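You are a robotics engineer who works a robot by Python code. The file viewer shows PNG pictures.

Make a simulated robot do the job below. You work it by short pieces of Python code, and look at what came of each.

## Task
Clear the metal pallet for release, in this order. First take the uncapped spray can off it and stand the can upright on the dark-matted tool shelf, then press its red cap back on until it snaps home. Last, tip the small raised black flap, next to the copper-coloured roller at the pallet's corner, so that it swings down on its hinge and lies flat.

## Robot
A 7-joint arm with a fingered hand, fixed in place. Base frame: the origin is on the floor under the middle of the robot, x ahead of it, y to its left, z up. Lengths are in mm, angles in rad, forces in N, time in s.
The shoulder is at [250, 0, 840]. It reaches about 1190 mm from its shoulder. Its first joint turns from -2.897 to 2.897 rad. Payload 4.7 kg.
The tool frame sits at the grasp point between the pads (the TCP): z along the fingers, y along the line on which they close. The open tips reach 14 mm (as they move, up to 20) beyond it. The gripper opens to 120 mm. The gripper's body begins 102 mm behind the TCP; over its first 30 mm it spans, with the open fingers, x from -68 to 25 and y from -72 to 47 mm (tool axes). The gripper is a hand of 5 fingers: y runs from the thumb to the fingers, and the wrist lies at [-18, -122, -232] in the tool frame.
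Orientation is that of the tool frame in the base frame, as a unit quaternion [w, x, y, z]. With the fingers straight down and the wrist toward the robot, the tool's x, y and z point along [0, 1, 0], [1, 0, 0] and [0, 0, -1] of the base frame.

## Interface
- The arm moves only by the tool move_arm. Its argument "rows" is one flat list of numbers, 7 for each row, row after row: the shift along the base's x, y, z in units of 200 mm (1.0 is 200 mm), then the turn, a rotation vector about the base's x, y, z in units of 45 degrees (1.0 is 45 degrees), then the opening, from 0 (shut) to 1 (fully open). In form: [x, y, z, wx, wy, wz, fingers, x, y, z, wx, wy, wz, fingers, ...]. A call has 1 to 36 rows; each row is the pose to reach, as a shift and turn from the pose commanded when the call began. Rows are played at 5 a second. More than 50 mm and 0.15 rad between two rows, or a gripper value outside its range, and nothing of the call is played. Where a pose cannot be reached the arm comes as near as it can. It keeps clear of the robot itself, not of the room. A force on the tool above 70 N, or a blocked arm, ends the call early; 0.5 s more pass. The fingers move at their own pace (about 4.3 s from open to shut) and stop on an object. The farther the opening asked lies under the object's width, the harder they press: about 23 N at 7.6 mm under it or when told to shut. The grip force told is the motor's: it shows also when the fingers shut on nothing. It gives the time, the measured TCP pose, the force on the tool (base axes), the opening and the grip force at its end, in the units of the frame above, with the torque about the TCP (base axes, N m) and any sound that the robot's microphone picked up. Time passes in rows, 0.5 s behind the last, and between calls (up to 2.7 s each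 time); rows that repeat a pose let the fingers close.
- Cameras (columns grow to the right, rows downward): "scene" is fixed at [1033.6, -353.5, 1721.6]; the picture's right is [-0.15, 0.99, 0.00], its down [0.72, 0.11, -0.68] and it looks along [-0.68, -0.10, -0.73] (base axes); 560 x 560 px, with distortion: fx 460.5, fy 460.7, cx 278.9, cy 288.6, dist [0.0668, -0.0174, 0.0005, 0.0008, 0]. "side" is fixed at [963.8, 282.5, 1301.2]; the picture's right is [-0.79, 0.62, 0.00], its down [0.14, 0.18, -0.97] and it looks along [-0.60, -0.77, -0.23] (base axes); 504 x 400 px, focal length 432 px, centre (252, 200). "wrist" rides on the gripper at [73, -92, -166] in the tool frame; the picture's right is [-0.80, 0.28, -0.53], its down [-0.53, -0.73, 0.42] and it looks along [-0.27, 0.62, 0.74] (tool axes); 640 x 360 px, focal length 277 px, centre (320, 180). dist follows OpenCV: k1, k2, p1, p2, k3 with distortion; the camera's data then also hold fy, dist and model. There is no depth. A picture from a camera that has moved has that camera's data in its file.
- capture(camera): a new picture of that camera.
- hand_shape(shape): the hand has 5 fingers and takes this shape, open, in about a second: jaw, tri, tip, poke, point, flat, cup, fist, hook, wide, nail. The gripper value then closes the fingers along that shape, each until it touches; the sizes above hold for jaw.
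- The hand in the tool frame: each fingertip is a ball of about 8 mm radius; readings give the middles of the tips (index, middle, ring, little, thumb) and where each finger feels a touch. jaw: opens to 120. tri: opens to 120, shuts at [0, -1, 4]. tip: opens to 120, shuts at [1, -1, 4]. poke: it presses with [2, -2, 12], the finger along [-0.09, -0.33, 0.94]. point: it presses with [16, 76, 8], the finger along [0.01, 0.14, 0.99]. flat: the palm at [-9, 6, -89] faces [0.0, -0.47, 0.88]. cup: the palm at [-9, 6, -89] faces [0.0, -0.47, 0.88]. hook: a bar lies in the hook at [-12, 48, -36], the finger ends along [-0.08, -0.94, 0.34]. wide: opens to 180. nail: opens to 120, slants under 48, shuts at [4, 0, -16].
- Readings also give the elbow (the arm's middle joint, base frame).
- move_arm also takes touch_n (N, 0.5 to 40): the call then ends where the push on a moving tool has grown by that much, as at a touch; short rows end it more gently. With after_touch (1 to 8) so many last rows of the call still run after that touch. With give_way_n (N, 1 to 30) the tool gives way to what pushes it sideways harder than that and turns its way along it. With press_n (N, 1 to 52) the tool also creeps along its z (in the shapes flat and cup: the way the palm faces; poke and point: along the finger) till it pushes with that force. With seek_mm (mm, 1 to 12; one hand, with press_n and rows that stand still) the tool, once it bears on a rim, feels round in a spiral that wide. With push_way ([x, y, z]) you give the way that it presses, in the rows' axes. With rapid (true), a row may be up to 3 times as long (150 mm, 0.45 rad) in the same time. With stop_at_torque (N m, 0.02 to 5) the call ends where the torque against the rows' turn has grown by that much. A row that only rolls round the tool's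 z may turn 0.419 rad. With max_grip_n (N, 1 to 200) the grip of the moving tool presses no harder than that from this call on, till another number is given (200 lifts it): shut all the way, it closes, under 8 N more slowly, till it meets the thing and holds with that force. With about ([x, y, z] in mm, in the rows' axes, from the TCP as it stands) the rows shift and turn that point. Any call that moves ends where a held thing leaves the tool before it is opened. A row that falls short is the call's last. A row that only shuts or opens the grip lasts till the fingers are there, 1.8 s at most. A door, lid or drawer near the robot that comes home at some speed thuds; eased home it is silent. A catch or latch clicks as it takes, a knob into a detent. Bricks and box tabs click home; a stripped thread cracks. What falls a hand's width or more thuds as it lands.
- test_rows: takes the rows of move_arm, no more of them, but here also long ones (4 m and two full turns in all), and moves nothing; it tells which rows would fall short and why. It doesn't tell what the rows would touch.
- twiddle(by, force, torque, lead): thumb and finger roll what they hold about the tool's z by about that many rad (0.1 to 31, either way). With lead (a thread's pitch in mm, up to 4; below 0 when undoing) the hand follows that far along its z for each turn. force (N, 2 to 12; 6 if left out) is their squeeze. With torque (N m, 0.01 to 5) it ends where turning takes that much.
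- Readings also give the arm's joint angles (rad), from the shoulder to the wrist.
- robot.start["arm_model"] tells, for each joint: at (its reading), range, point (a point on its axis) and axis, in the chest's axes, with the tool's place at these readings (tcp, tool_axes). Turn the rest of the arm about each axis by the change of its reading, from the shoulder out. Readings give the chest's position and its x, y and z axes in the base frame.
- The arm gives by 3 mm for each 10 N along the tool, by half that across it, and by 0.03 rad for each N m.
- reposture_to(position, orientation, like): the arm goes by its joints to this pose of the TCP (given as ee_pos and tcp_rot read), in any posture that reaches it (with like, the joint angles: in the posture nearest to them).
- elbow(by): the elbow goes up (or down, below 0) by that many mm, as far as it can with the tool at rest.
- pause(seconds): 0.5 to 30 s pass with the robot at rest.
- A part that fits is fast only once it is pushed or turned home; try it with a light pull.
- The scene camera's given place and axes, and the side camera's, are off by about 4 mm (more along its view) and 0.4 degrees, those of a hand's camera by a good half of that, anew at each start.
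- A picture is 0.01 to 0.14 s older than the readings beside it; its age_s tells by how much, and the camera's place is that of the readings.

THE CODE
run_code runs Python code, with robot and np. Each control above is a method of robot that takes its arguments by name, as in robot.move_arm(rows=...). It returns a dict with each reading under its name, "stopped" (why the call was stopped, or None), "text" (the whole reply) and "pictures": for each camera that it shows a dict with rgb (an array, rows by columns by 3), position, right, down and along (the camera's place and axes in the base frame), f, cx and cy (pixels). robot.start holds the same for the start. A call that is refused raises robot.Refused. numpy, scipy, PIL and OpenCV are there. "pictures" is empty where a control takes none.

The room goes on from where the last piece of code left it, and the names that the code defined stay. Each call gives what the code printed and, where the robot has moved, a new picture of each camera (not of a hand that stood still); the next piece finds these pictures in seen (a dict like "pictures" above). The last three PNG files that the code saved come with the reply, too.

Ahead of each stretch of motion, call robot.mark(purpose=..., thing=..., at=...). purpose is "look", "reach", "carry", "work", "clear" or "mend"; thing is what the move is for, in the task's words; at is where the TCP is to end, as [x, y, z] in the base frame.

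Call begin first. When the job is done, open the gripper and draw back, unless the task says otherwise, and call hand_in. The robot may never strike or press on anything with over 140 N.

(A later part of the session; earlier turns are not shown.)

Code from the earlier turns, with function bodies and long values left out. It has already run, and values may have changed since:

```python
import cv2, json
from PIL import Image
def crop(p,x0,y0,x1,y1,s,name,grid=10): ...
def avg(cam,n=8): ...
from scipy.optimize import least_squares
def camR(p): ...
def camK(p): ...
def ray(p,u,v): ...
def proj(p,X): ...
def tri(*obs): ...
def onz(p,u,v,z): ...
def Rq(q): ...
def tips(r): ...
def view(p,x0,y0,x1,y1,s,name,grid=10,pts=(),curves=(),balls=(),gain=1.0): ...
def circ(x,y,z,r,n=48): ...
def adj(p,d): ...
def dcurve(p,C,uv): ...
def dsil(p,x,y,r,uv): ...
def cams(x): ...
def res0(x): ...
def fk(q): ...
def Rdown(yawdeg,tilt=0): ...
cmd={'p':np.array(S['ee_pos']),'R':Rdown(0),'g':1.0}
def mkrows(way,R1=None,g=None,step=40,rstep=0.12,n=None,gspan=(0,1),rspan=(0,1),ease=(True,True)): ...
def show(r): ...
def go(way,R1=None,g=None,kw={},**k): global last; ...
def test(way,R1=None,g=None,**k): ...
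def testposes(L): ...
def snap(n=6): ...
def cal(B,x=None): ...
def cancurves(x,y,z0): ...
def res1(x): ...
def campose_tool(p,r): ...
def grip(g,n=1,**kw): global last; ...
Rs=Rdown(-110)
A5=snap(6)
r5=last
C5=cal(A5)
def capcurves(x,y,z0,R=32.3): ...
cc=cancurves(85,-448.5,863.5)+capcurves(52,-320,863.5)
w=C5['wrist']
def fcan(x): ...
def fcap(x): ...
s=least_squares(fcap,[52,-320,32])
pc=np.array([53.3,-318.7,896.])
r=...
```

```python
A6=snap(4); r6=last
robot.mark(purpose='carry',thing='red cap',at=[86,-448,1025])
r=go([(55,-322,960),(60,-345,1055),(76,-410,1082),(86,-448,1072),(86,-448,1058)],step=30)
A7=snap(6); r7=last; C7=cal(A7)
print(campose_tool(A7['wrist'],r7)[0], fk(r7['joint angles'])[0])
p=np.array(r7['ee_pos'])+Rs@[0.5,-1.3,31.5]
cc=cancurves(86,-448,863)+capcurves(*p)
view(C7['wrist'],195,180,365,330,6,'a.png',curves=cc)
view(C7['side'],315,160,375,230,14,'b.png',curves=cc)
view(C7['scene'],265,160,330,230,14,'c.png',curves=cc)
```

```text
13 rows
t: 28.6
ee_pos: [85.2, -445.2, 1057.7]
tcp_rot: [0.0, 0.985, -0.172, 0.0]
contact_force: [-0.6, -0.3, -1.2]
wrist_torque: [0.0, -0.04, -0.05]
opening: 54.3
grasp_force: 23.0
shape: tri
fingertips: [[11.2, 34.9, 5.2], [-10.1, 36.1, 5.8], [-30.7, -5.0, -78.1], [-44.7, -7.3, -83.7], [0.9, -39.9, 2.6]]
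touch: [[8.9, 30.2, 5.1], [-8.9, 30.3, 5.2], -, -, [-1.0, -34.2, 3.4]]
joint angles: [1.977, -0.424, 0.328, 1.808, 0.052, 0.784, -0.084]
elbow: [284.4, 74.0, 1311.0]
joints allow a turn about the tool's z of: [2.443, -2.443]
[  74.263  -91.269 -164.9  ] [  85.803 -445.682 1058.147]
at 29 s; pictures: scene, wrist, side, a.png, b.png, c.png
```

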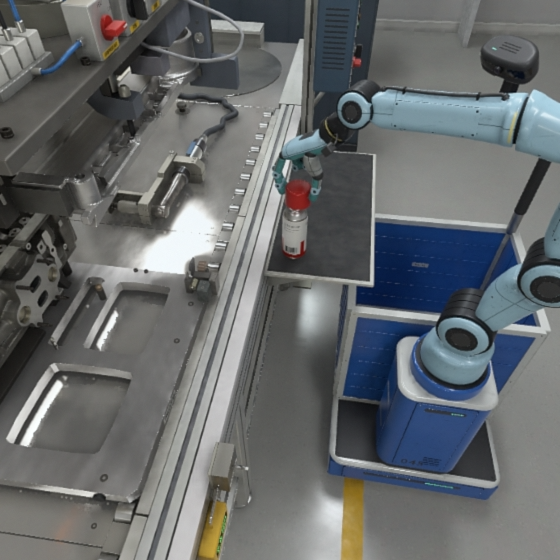

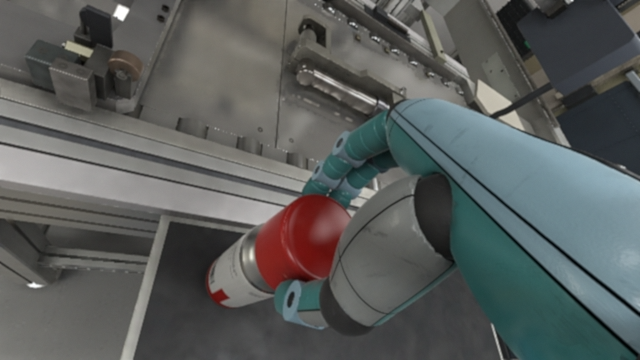

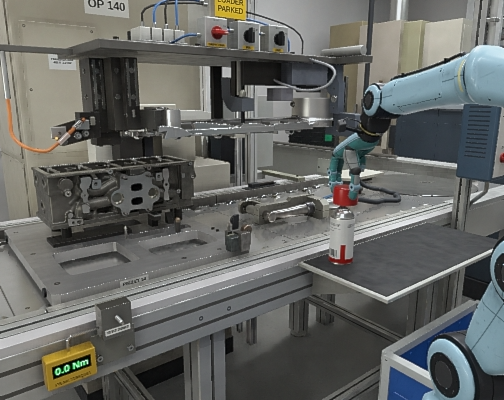

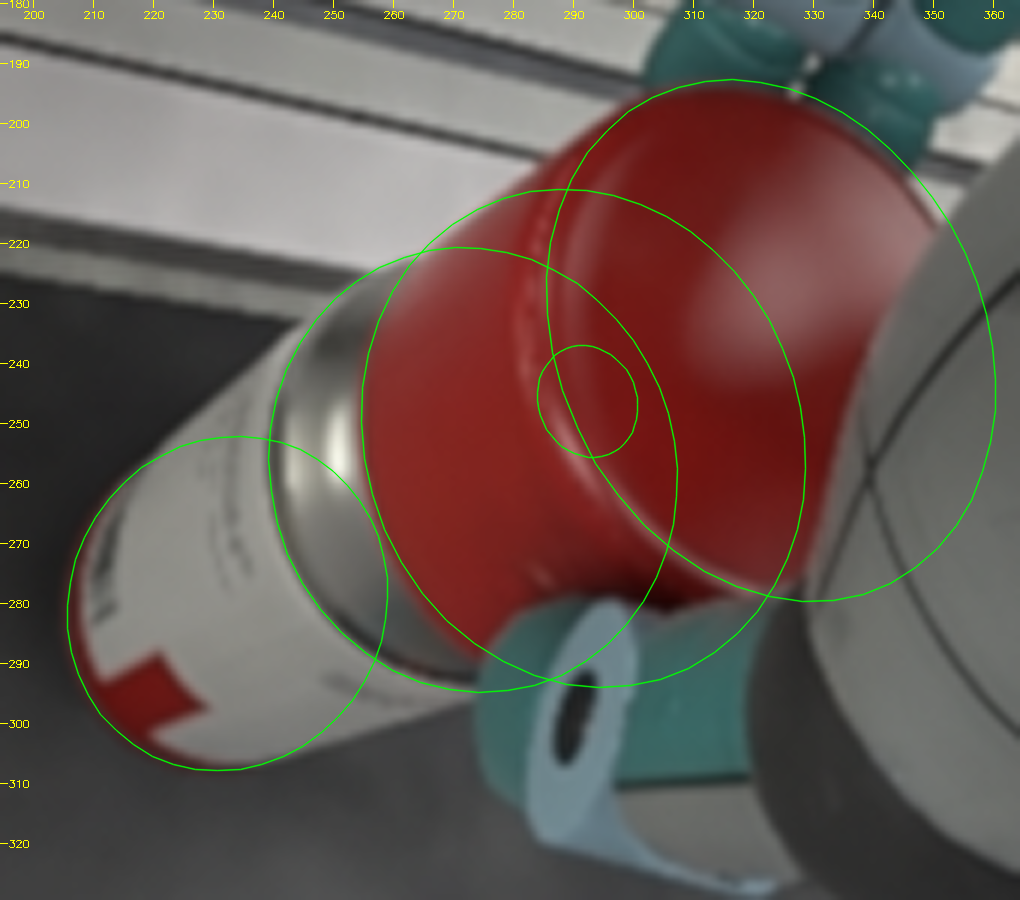

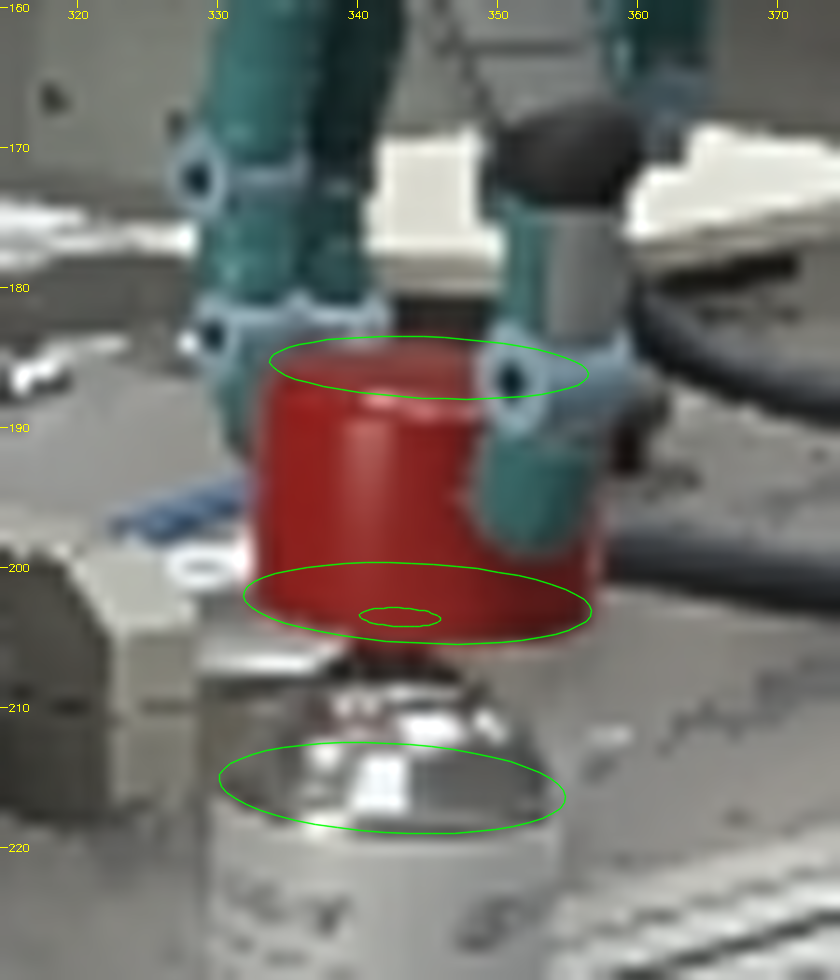

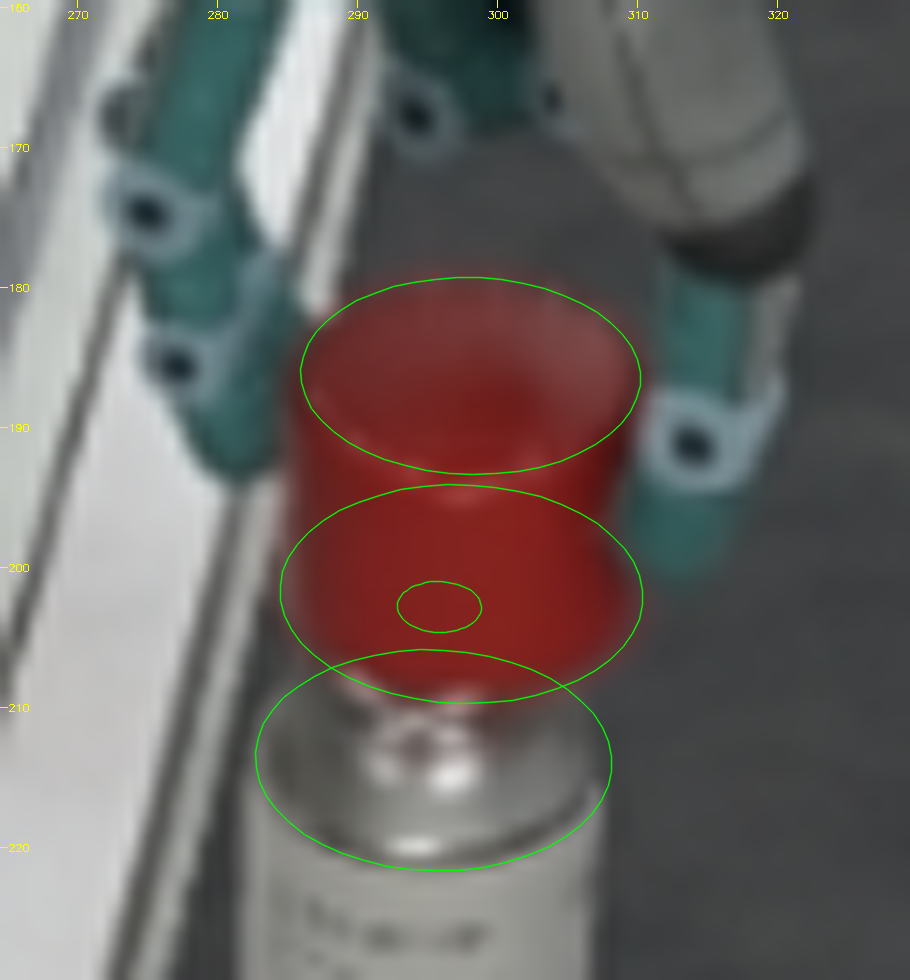

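```python
from scipy.ndimage import map_coordinates, gaussian_filter
def edgepts(p,X3,half=2.5,chan=None):
    U=proj(p,X3); T=np.gradient(U,axis=0); N=np.c_[-T[:,1],T[:,0]]; N/=np.linalg.norm(N,axis=1)[:,None]
    im=p['rgb'].astype(float)@np.array([.3,.59,.11] if chan is None else chan); out=[]
    s=np.arange(-half,half+.01,.1)
    for u,n in zip(U,N):
        v=map_coordinates(im,[u[1]+s*n[1],u[0]+s*n[0]],order=3); g=np.abs(np.gradient(gaussian_filter(v,3,mode='nearest')))
        i=g.argmax()
        if 2<i<len(s)-3 and g[i]>.4: out.append(u+s[i]*n)
    return np.array(out)
def arc(p,x,y,z,R,a0,a1,n=12):
    b=np.arctan2(p['position'][1]-y,p['position'][0]-x); a=b+np.radians(np.linspace(a0,a1,n)); return np.c_[x+R*np.cos(a),y+R*np.sin(a),np.full(n,z)]
def sil(p,x,y,R,z0,z1,sgn,n=10):
    d=p['position'][:2]-[x,y]; a=np.arctan2(d[1],d[0])+sgn*np.arccos(R/np.linalg.norm(d)); return np.c_[np.full(n,x+R*np.cos(a)),np.full(n,y+R*np.sin(a)),np.linspace(z0,z1,n)]
def siloff(p,x,y,R,z0,z1,sgn):
    E=edgepts(p,sil(p,x,y,R,z0,z1,sgn)); 
    o=[]
    for uv in E:
        v=ray(p,*uv); h=np.linalg.norm(v[:2]); w=np.array([x,y])-p['position'][:2]; o.append(abs(v[0]*w[1]-v[1]*w[0])/h)
    return np.round(o,1)
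for c in C7:
    print(c, 'right dir',C7[c]['right'])
    for sg in(-1,1):
        print(' can',sg,siloff(C7[c],86,-448,32.5,890,985,sg)); print(' cap',sg,siloff(C7[c],86,-444,32.3,1028,1045,sg))
w=C7['wrist']
Ecan=edgepts(w,arc(w,86,-448,989,32.5,-70,55)); Ecap=edgepts(w,arc(w,86,-444,1026.2,32.3,-65,35))
for E,z,R in((Ecan,989,32.5),(Ecap,1026.2,32.3)):
    Q=np.array([onz(w,*e,z) for e in E])[:,:2]
    s=least_squares(lambda x:np.linalg.norm(Q-x,axis=1)-R,[86,-446],loss='soft_l1',f_scale=.3); print(len(E),s.x,s.fun.round(1))
```

```text
scene right dir [-0.148  0.989  0.004]
 can -1 [33.3 34.7 34.6 34.9 34.9 34.9 34.8 34.3 34.6 38.1]
 cap -1 [35.3 35.  35.  34.8 34.5 33.  32.5 32.5 32.3 32.1]
 can 1 [30.6 30.6 30.4 30.6 30.9 30.7 30.4 29.7 31.2 31.2]
 cap 1 [29.8 29.3 28.8 27.9 27.4 27.4 27.4 33.  32.3 32.1]
side right dir [-0.789  0.614  0.   ]
 can -1 [32.5 33.  35.7 36.  38.4 34.9 32.5 33.3 33.3 29.1]
 cap -1 [30.7 30.7 30.7 31.  30.7 30.7 31.  31.  30.5 30.7]
 can 1 [31.7 31.2 35.4 35.1 32.  31.5 38.  30.7 32.2 29.1]
 cap 1 [32.3 32.6 31.  34.1 34.1 30.8 30.8 31.3 32.8 32.8]
wrist right dir [-0.851  0.013  0.525]
 can -1 [32.8 33.1 33.  32.9 33.  32.9 32.9 33.2 30.6 31.1]
 cap -1 [31.4 31.4 31.4 31.4 31.3 31.2 31.3 31.3 31.2 31.1]
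 can 1 [32.4 32.3 32.4 32.3 32.3 32.4 32.2 32.1]
 cap 1 []
12 [  86.394 -448.553] [-2.   1.1 -0.2 -0.2  0.   0.2  0.1  0.2 -0.  -0.  -0.2 -0.1]
10 [  86.29  -443.151] [ 0.2 -0.9  0.2 -0.   0.1 -0.1 -0.1 -0.1  0.1  0.1]
at 29 s; pictures: none, as the robot has not moved
```

```python
r=go([(86.3,-451.5,1048),(86.3,-451.8,1036)],n=5)
A8=snap(6); r8=last; C8=cal(A8); w=C8['wrist']
def measure(Cx,r):
    w=Cx['wrist']; R=Rq(r['tcp_rot']); 
    tcp=A_w['position']-Rs@[73.3,-91,-165.2]
    p=tcp+Rs@[0,-2.2,31.3]; print('tcp by cam',tcp,p)
    Ecan=edgepts(w,arc(w,86.3,-448.5,989,32.5,-70,40)); Ecap=edgepts(w,arc(w,*p,32.3,-65,35))
    for E,z,R in((Ecan,989,32.5),(Ecap,p[2],32.3)):
        Q=np.array([onz(w,*e,z) for e in E])[:,:2]
        s=least_squares(lambda x:np.linalg.norm(Q-x,axis=1)-R,[86,-446],loss='soft_l1',f_scale=.3); print(len(E),s.x,s.fun.round(1))
    for c in Cx:
        for sg in(-1,1):
            print(c,sg,'can',np.median(siloff(Cx[c],86,-448.5,32.5,890,985,sg)),'cap',siloff(Cx[c],86,-448.5,32.3,p[2]+2,p[2]+18,sg))
    cc=cancurves(86.3,-448.5,863)[:2]+[circ(86.3,-448.5,p[2],32.3)]
    view(Cx['wrist'],195,180,365,330,6,'a.png',curves=cc)
    view(Cx['side'],315,170,375,240,14,'b.png')
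    view(Cx['scene'],265,170,330,240,14,'c.png')
A_w=A8['wrist']; measure(C8,r8)
```

```text
5 rows
t: 30.1
ee_pos: [86.4, -449.5, 1036.5]
tcp_rot: [0.0, 0.985, -0.172, 0.0]
contact_force: [-0.8, -0.1, 0.3]
wrist_torque: [0.01, 0.01, 0.0]
opening: 54.3
grasp_force: 22.8
shape: tri
fingertips: [[11.2, 34.9, 5.2], [-10.1, 36.1, 5.8], [-30.7, -5.0, -78.1], [-44.7, -7.3, -83.7], [0.9, -39.9, 2.6]]
touch: [[8.9, 29.7, 4.7], [-8.8, 30.3, 4.3], -, -, [0.0, -34.4, 2.9]]
joint angles: [1.972, -0.424, 0.351, 1.833, 0.051, 0.735, -0.08]
elbow: [276.9, 70.2, 1306.2]
joints allow a turn about the tool's z of: [2.618, -2.618]
tcp by cam [  87.097 -449.842 1036.8  ] [  87.849 -447.775 1005.5  ]
12 [  87.728 -448.625] [ 0.3 -0.3  0.1  0.1 -2.1 -2.2  0.3  0.2  0.3  0.  -0.1 -0.1]
11 [  88.01  -448.152] [-0.7  0.8  1.3 -0.2 -0.1 -0.1 -0.   0.1  0.  -0.   0. ]
scene -1 can 34.2 cap [35.3 35.3 35.1 34.6 33.1 32.6 32.6 32.6 32.3 32.3]
scene 1 can 31.2 cap [29.8 29.8 28.  27.5 27.8 28.6 29.3 30.3 31.8 32.1]
side -1 can 32.9 cap [37.1 29.4 31.2 31.2 31.2 31.  30.7 37.6 37.6 37.6]
side 1 can 32.1 cap [32.3 32.6 32.6 32.6 32.6 32.6 32.6 32.6 32.3 32.3]
wrist -1 can 34.349999999999994 cap [33.2 33.2 33.1 33.1 33.1 33.  33.  33.  33.  32.8]
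wrist 1 can 31.8 cap []
at 30 s; pictures: scene, wrist, side, a.png, b.png, c.png
```

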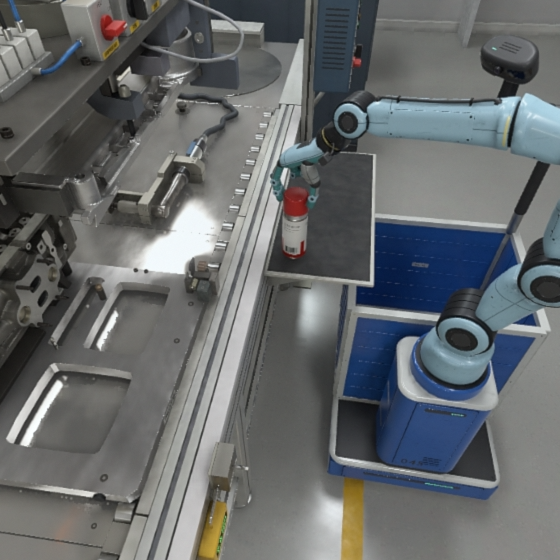

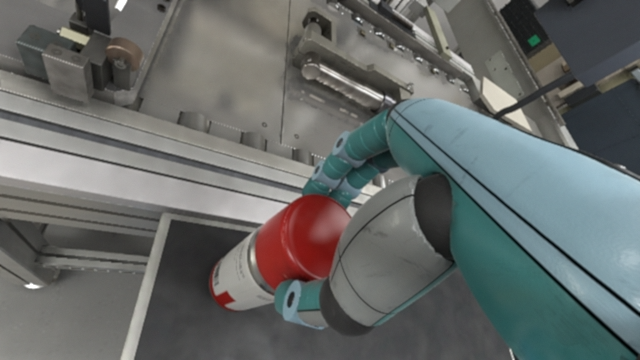

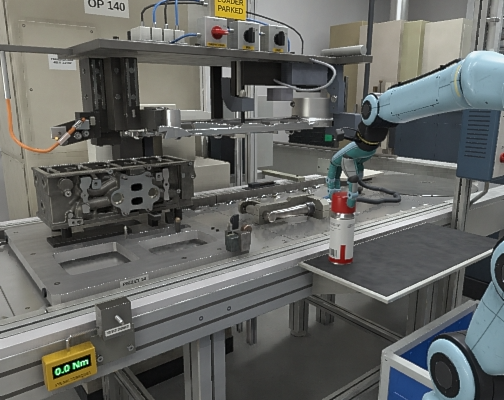

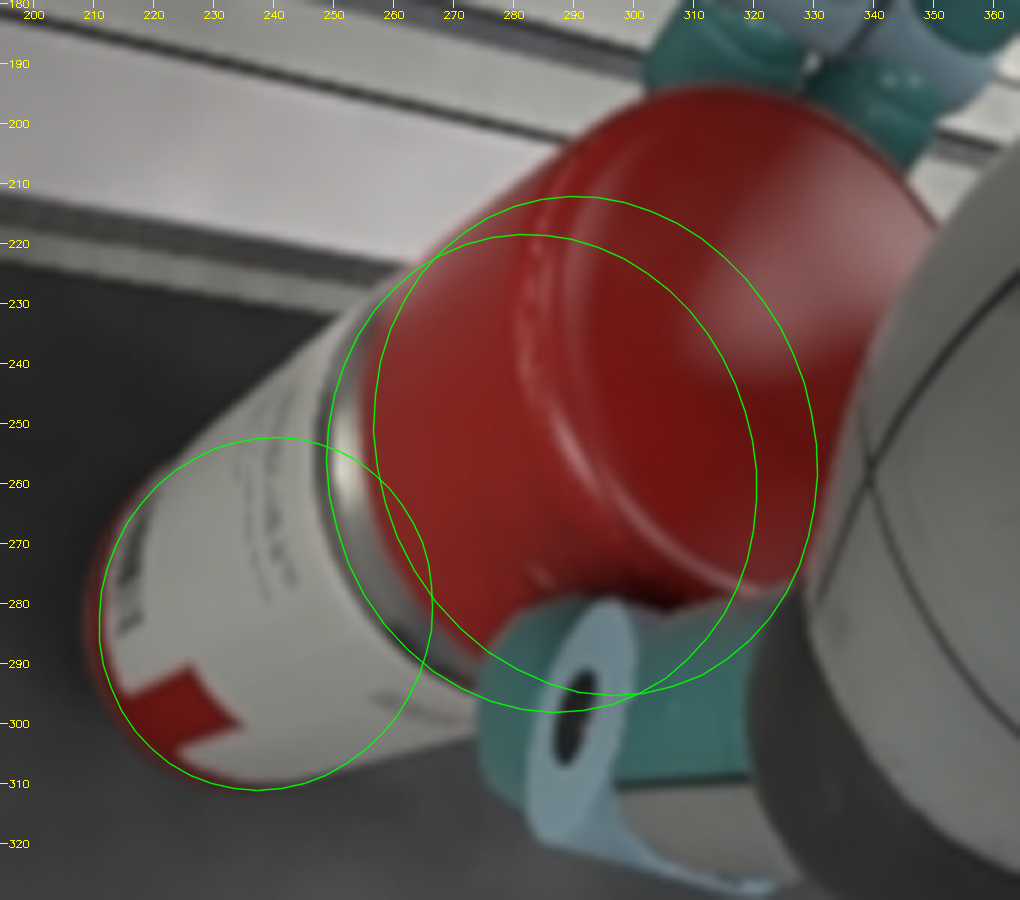

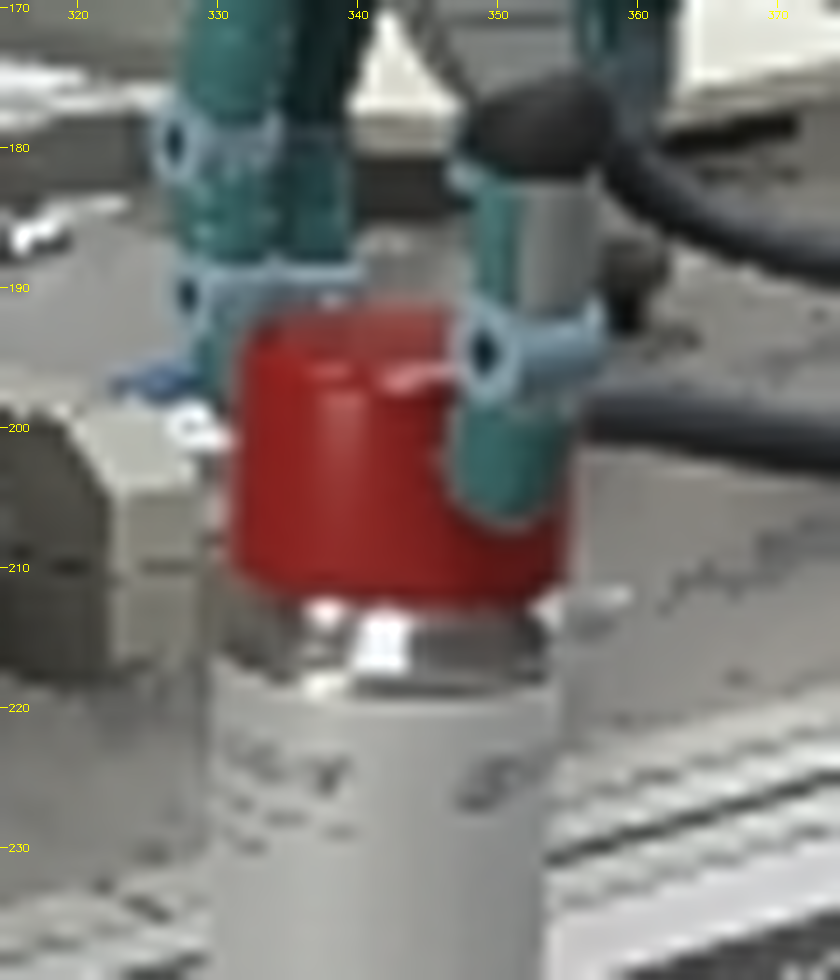

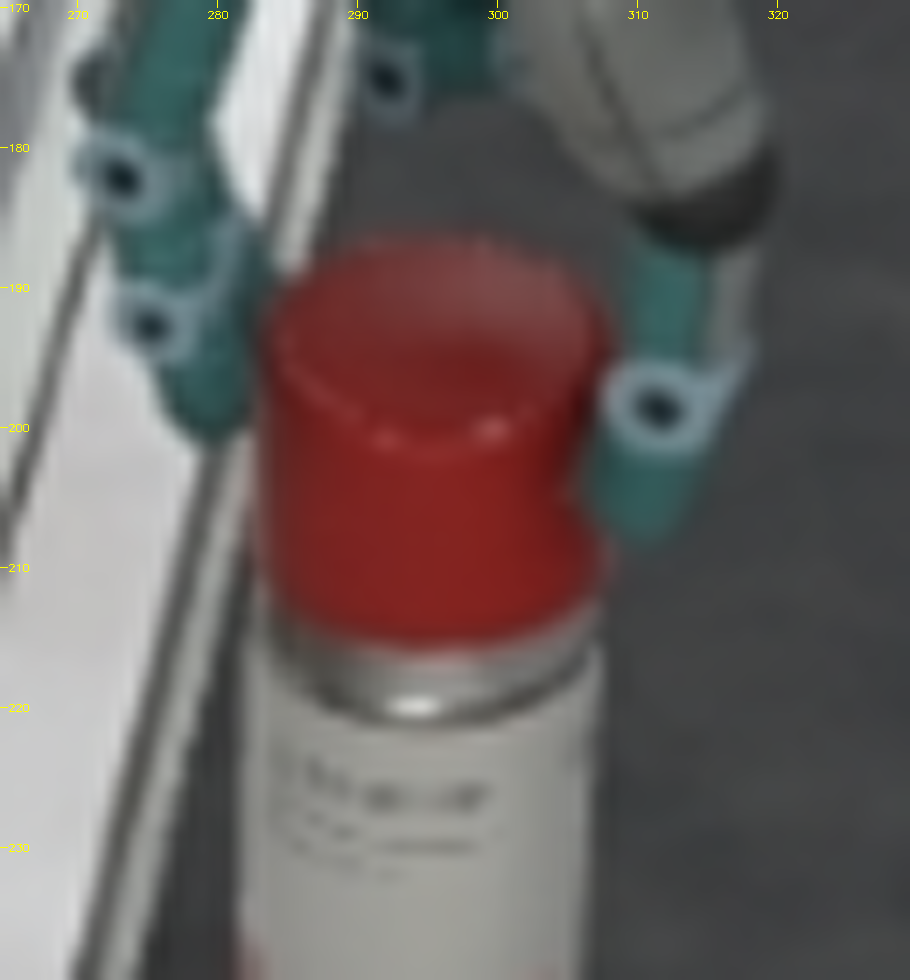

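```python
robot.mark(purpose='work',thing='red cap',at=[86,-450,1021])
pre=cmd['p'].copy()
r=go([cmd['p']+[0,0,-24]],n=14,ease=(False,False),kw=dict(touch_n=18))
```

```text
14 rows
t: 33.7
ee_pos: [87.5, -451.8, 1024.4]
tcp_rot: [0.001, 0.985, -0.173, 0.0]
contact_force: [1.3, -0.2, 2.8]
wrist_torque: [0.04, -0.03, -0.06]
opening: 54.5
grasp_force: 23.8
shape: tri
fingertips: [[10.9, 34.4, 4.6], [-9.6, 35.2, 4.7], [-30.7, -5.0, -78.1], [-44.7, -7.3, -83.7], [1.0, -40.7, 3.3]]
touch: [[8.8, 29.1, 4.9], [-9.1, 30.6, 4.9], -, -, [0.3, -34.9, 2.8]]
joint angles: [1.97, -0.428, 0.367, 1.852, 0.049, 0.703, -0.077]
elbow: [280.3, 65.5, 1307.0]
joints allow a turn about the tool's z of: [2.967, -2.967]
heard: snap
stopped in row 14: the force on the tool changed by as much as was asked; the commanded pose now lies on the row's line, as far along as the tool got
at 34 s; pictures: scene, wrist, side
```

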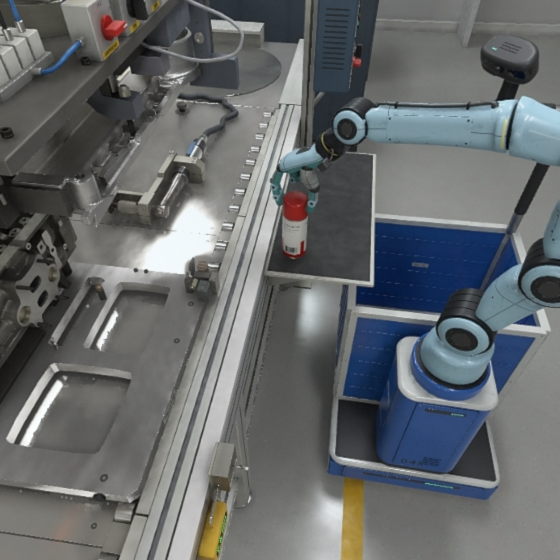

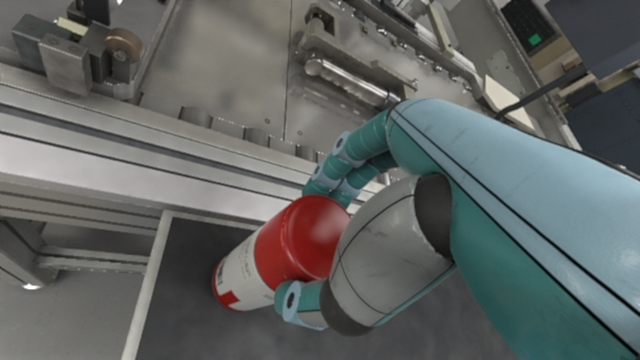

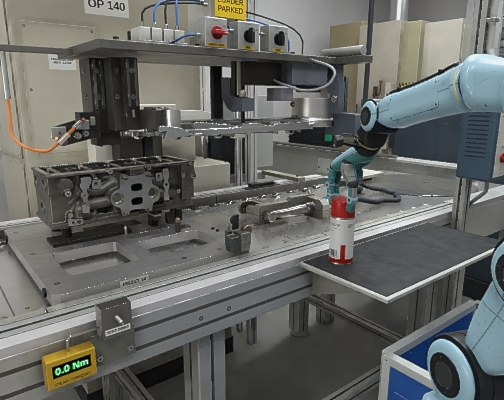

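```python
A9=snap(6); r9=last
cmd['p']=np.array([86.3,-451.8,1023.5])
r=robot.move_arm(rows=[0,0,2.5/200,0,0,0,cmd['g']]+[0,0,5/200,0,0,0,cmd['g']]*3); cmd['p'][2]+=5; show(r); last=r
A10=snap(6); r10=r
def sbs(ps,box,s,name):
    x0,y0,x1,y1=box
    Image.fromarray(np.hstack([cv2.resize(p['rgb'][y0:y1,x0:x1],None,fx=s,fy=s,interpolation=cv2.INTER_CUBIC) for p in ps])).save(name)
sbs([A9['side'],A10['side']],(315,180,370,275),9,'a.png')
sbs([A9['wrist'],A10['wrist']],(195,180,365,330),3.5,'b.png')
view(cal(A7)['wrist'],15,0,165,125,7,'c.png',gain=1.6)
```

```text
t: 34.5
ee_pos: [86.4, -451.1, 1026.9]
tcp_rot: [0.0, 0.985, -0.173, 0.0]
contact_force: [-0.3, 0.2, -2.3]
mean force: [0.15, -0.37, -2.94]
wrist_torque: [-0.01, -0.01, -0.01]
opening: 54.3
grasp_force: 23.1
shape: tri
fingertips: [[10.5, 33.8, 3.2], [-9.6, 35.2, 4.7], [-30.7, -5.0, -78.1], [-44.7, -7.3, -83.7], [0.1, -40.9, 3.8]]
touch: [[8.9, 29.1, 3.5], [-8.6, 30.2, 5.4], -, -, [-1.0, -34.4, 3.1]]
joint angles: [1.967, -0.424, 0.361, 1.845, 0.045, 0.712, -0.073]
elbow: [278.7, 67.1, 1307.1]
joints allow a turn about the tool's z of: [2.793, -2.793]
at 35 s; pictures: scene, wrist, side, a.png, b.png, c.png
```

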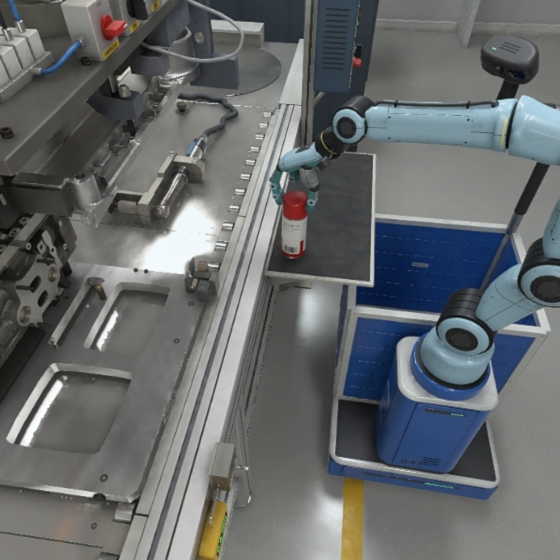

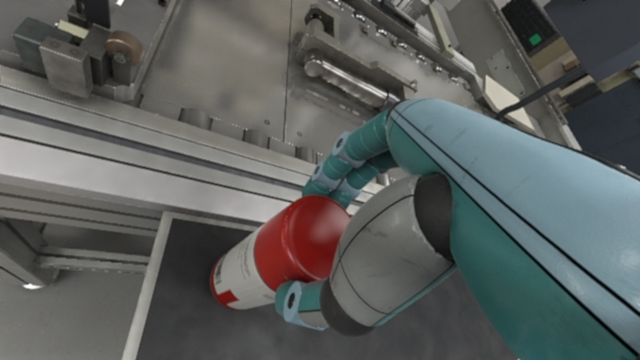

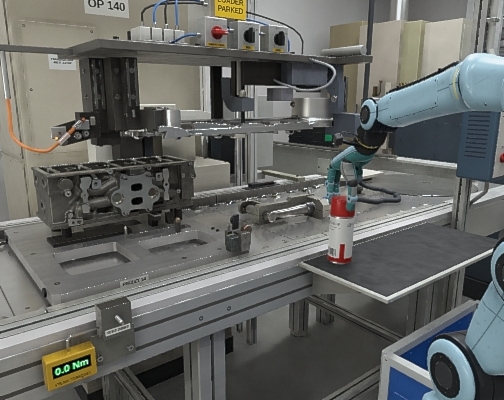

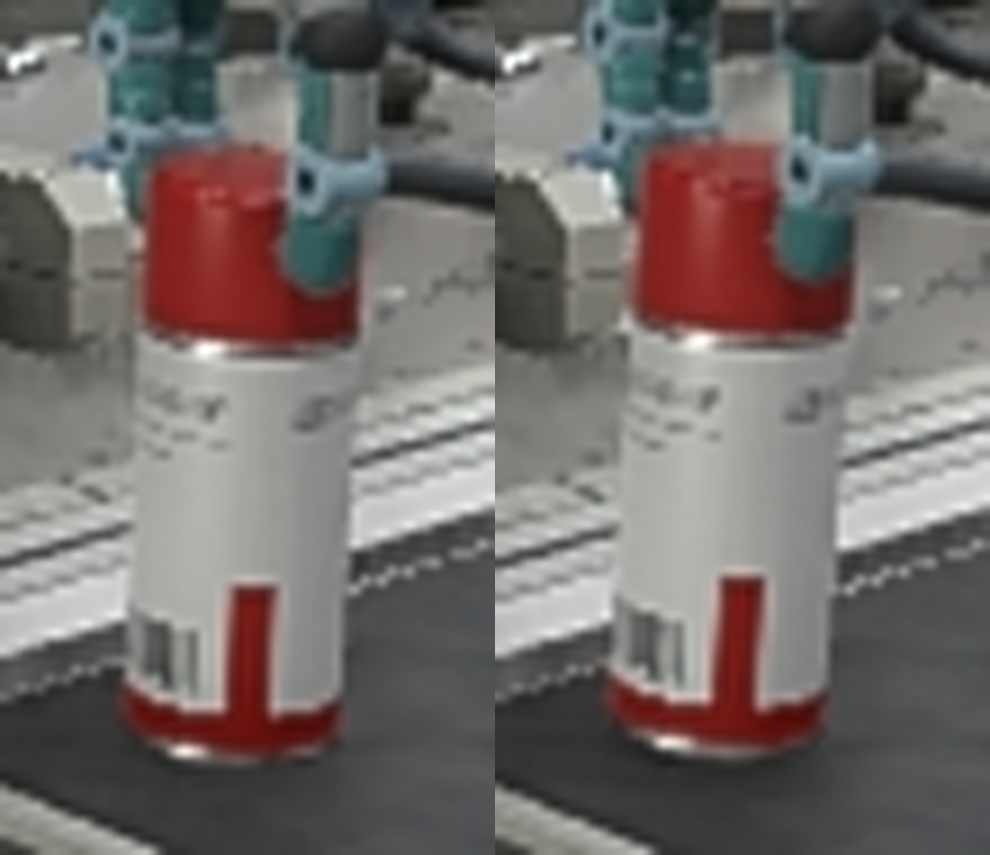

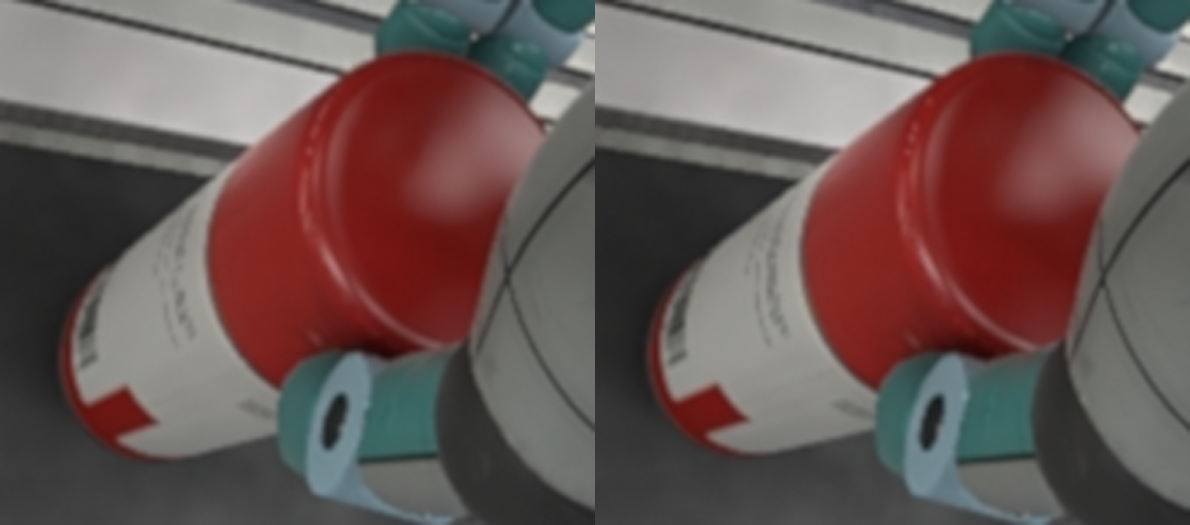

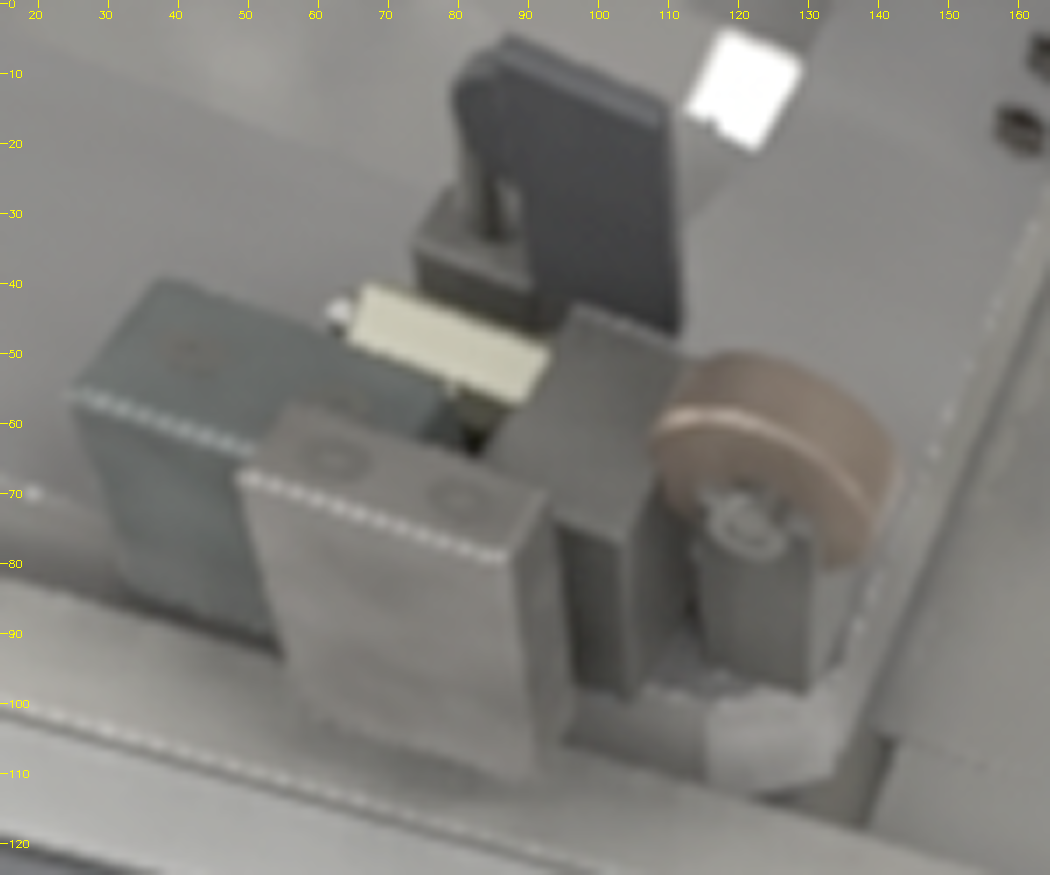

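```python
AS={c:avg(c,24) for c in ('scene','side','wrist')}; CS=cal(AS)
w7=C7['wrist'];sc=CS['scene'];sd=CS['side']
print('top -x corner',tri((w7,(109,15.5)),(sd,(238,214.3)),(sc,(193,257))))
print('base -x corner',tri((w7,(111,47)),(sd,(237.7,228.3))))
print('top +x',tri((w7,(86.5,6)),(sd,(233.5,215))))
print('block corner',tri((w7,(49,67.5)),(sd,(241,233.5))))
print('block corner2',tri((w7,(86.5,79)),(sd,(250,232))))
print('dots',tri((w7,(160,18)),(sd,(217,229.8)),(sc,(145.7,270.8))))
print('roller axle',tri((w7,(121,75)),(sd,(247.3,229.7))))
view(sc,175,248,225,308,17,'a.png',5,gain=1.7)
view(sd,218,206,258,256,20,'b.png',5,gain=1.9)
view(w7,65,0,135,65,15,'c.png',5,gain=1.9)
```

```text
top -x corner (array([ 274.256, -664.821,  978.337]), [array([ 1. , -0.3]), array([ 0. , -0.3]), array([0.3, 0.6])])
base -x corner (array([ 274.864, -666.098,  936.312]), [array([0. , 0.1]), array([-0., -0.])])
top +x (array([ 291.998, -661.947,  979.319]), [array([0.1, 0.2]), array([-0. , -0.1])])
block corner (array([ 305.809, -607.618,  941.384]), [array([-0.3, -0.7]), array([0.2, 0.2])])
block corner2 (array([ 276.946, -607.327,  941.148]), [array([0.4, 1. ]), array([-0.3, -0.2])])
dots (array([ 255.215, -803.617,  893.969]), [array([ 0.7, -0.7]), array([-0., -0.]), array([0.4, 0.5])])
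roller axle (array([ 258.549, -638.758,  933.523]), [array([-1., -3.]), array([0.8, 0.7])])
at 35 s; pictures: a.png, b.png, c.png
```

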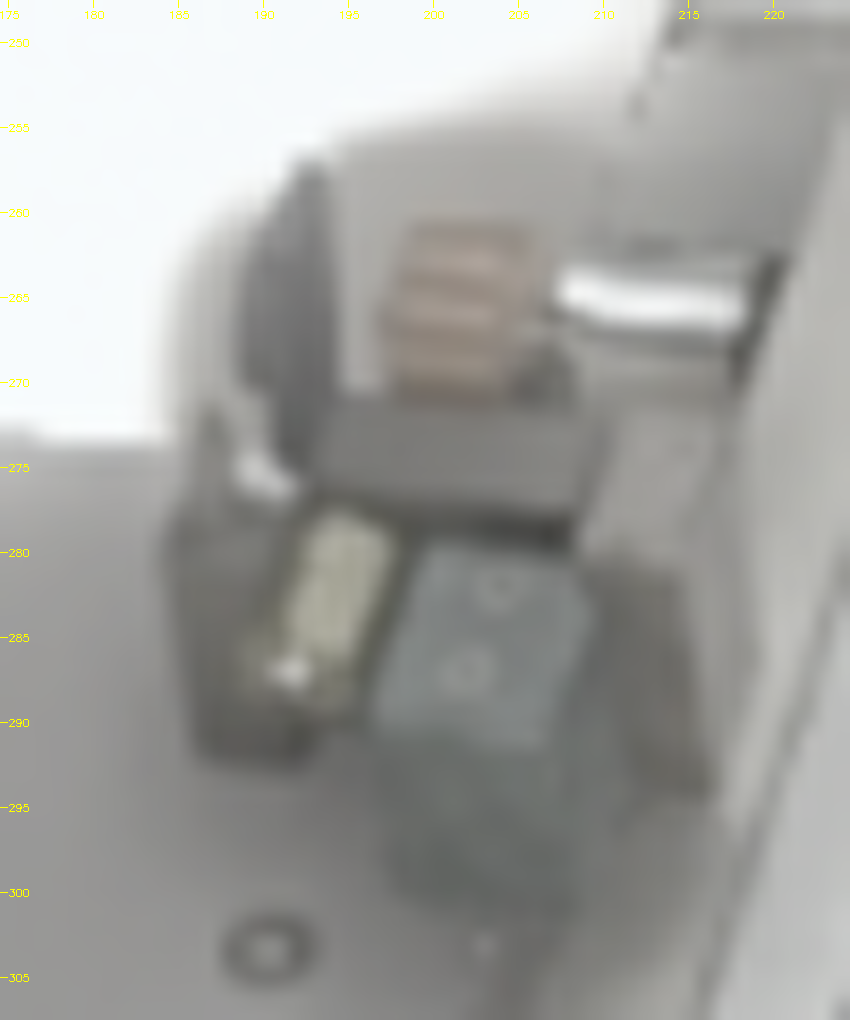

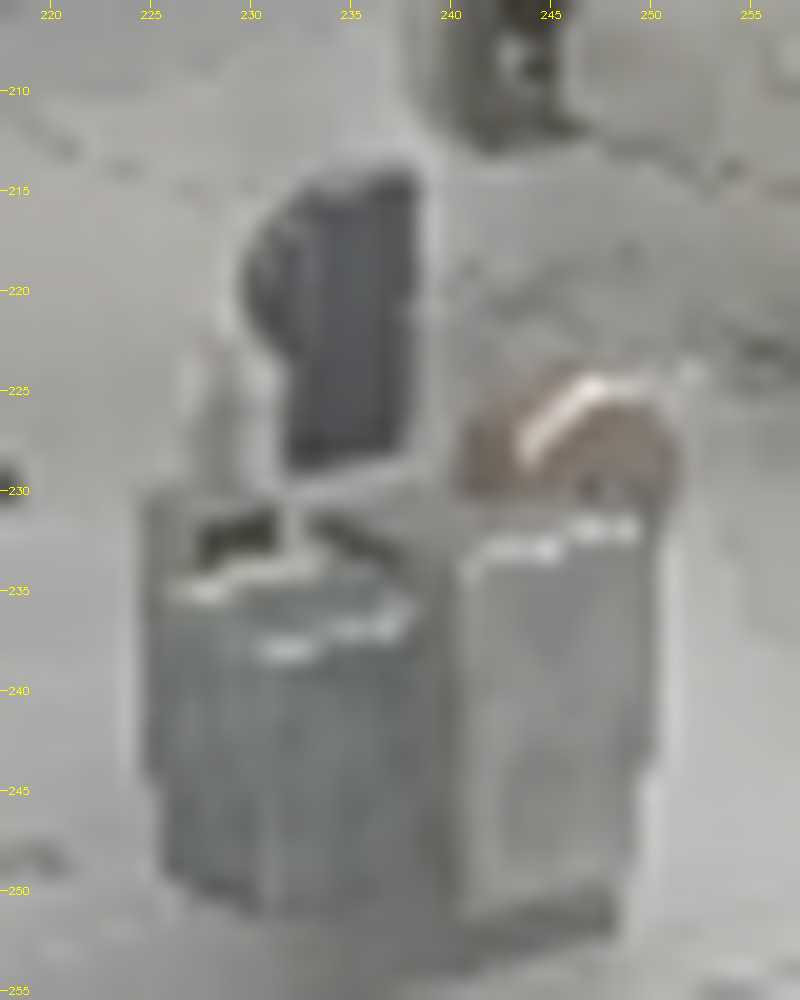

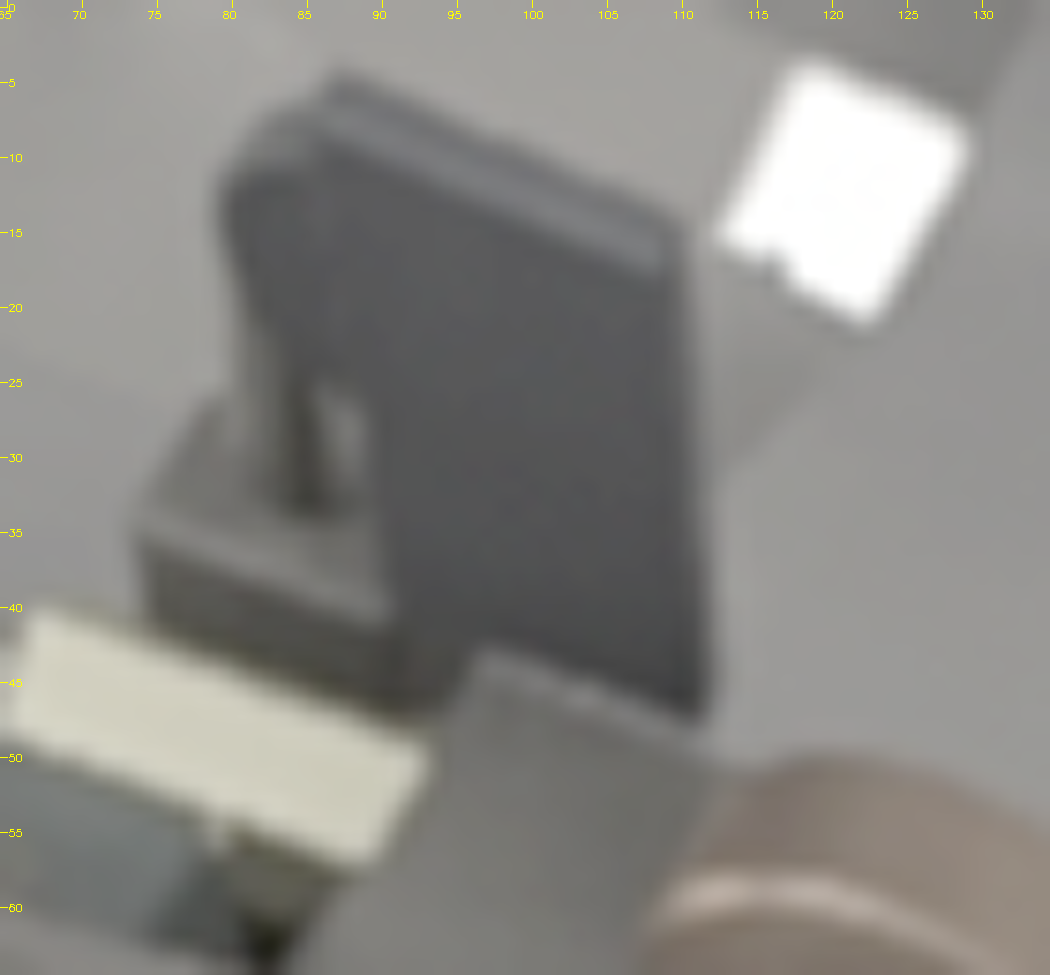

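```python
robot.mark(purpose='carry',thing='spray can',at=[86,-451,1024])
r=go([cmd['p']+[0,0,-4.5]],n=3,ease=(False,False))
assert r['contact_force'][2]>-1.5
robot.mark(purpose='clear',thing='red cap',at=[86,-451,1075])
r=grip(0.72)
assert r['opening']>78
robot.mark(purpose='reach',thing='black flap',at=[190,-635,1020])
r=go([(86,-452,1060),(96,-475,1078),(160,-580,1070),(190,-635,1020)],Rdown(-100),step=30)
```

```text
3 rows
t: 35.5
ee_pos: [85.8, -452.1, 1025.6]
tcp_rot: [0.001, 0.985, -0.173, 0.0]
contact_force: [0.3, -0.5, 1.4]
wrist_torque: [0.0, 0.0, 0.02]
opening: 54.3
grasp_force: 23.0
shape: tri
fingertips: [[9.9, 35.6, 3.9], [-11.0, 34.3, 4.3], [-30.7, -5.0, -78.1], [-44.7, -7.3, -83.7], [1.3, -41.2, 3.5]]
touch: [[8.6, 28.9, 3.9], [-9.3, 30.2, 4.6], -, -, [0.1, -35.1, 2.6]]
joint angles: [1.97, -0.426, 0.365, 1.85, 0.049, 0.707, -0.077]
elbow: [278.7, 67.1, 1307.1]
joints allow a turn about the tool's z of: [2.793, -2.967]
t: 37.2
ee_pos: [86.5, -452.9, 1023.3]
tcp_rot: [0.0, 0.985, -0.173, 0.0]
contact_force: [-0.7, 0.9, 0.5]
mean force: [0.34, -0.24, 0.83]
wrist_torque: [0.0, -0.01, 0.01]
opening: 85.6
grasp_force: 0.0
shape: tri
fingertips: [[11.5, 51.0, 4.4], [-11.4, 50.8, 4.8], [-29.5, -8.2, -65.5], [-43.2, -11.0, -74.3], [-0.1, -52.9, 3.2]]
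joint angles: [1.97, -0.426, 0.367, 1.85, 0.049, 0.703, -0.077]
elbow: [278.7, 67.1, 1307.1]
joints allow a turn about the tool's z of: [2.793, -2.967]
12 rows
t: 40.1
ee_pos: [187.3, -635.5, 1018.1]
tcp_rot: [-0.002, 0.996, -0.088, -0.001]
contact_force: [-0.2, 0.4, 0.5]
wrist_torque: [0.03, 0.02, 0.02]
opening: 85.6
grasp_force: 0.0
shape: tri
fingertips: [[11.5, 51.0, 4.4], [-11.4, 50.8, 4.8], [-29.3, -8.5, -65.8], [-44.0, -10.4, -73.4], [0.3, -53.2, 4.3]]
joint angles: [1.684, -0.084, 0.346, 1.534, -0.061, 0.703, 0.096]
elbow: [245.1, -82.7, 1305.8]
joints allow a turn about the tool's z of: [2.269, -2.269]
at 40 s; pictures: scene, wrist, side
```

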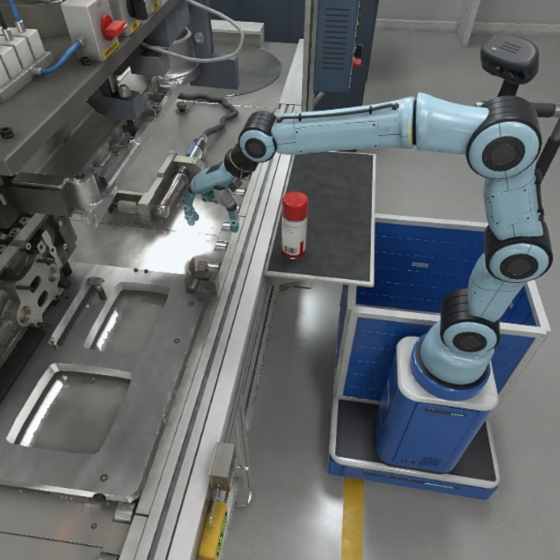

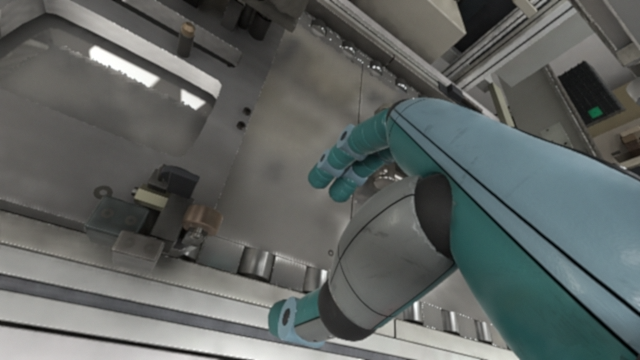

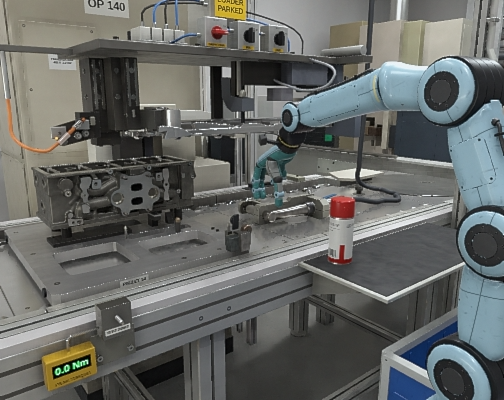

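```python
A11=snap(24); r11=last; C11=cal(A11); w11=C11['wrist']; print(w11['position'])
view(w11,80,150,240,285,7,'a.png',10,gain=1.8)
def stretch(p,lo,hi):
    q=dict(p); q['rgb']=np.clip((p['rgb'].astype(float)-lo)/(hi-lo)*255,0,255).astype(np.uint8); return q
view(stretch(w11,10,130),140,155,210,215,15,'b.png',5)
view(stretch(CS['wrist'],10,140),50,0,150,90,10,'c.png',5)
```

```text
[ 273.535 -558.364 1182.85 ]
at 40 s; pictures: a.png, b.png, c.png
```

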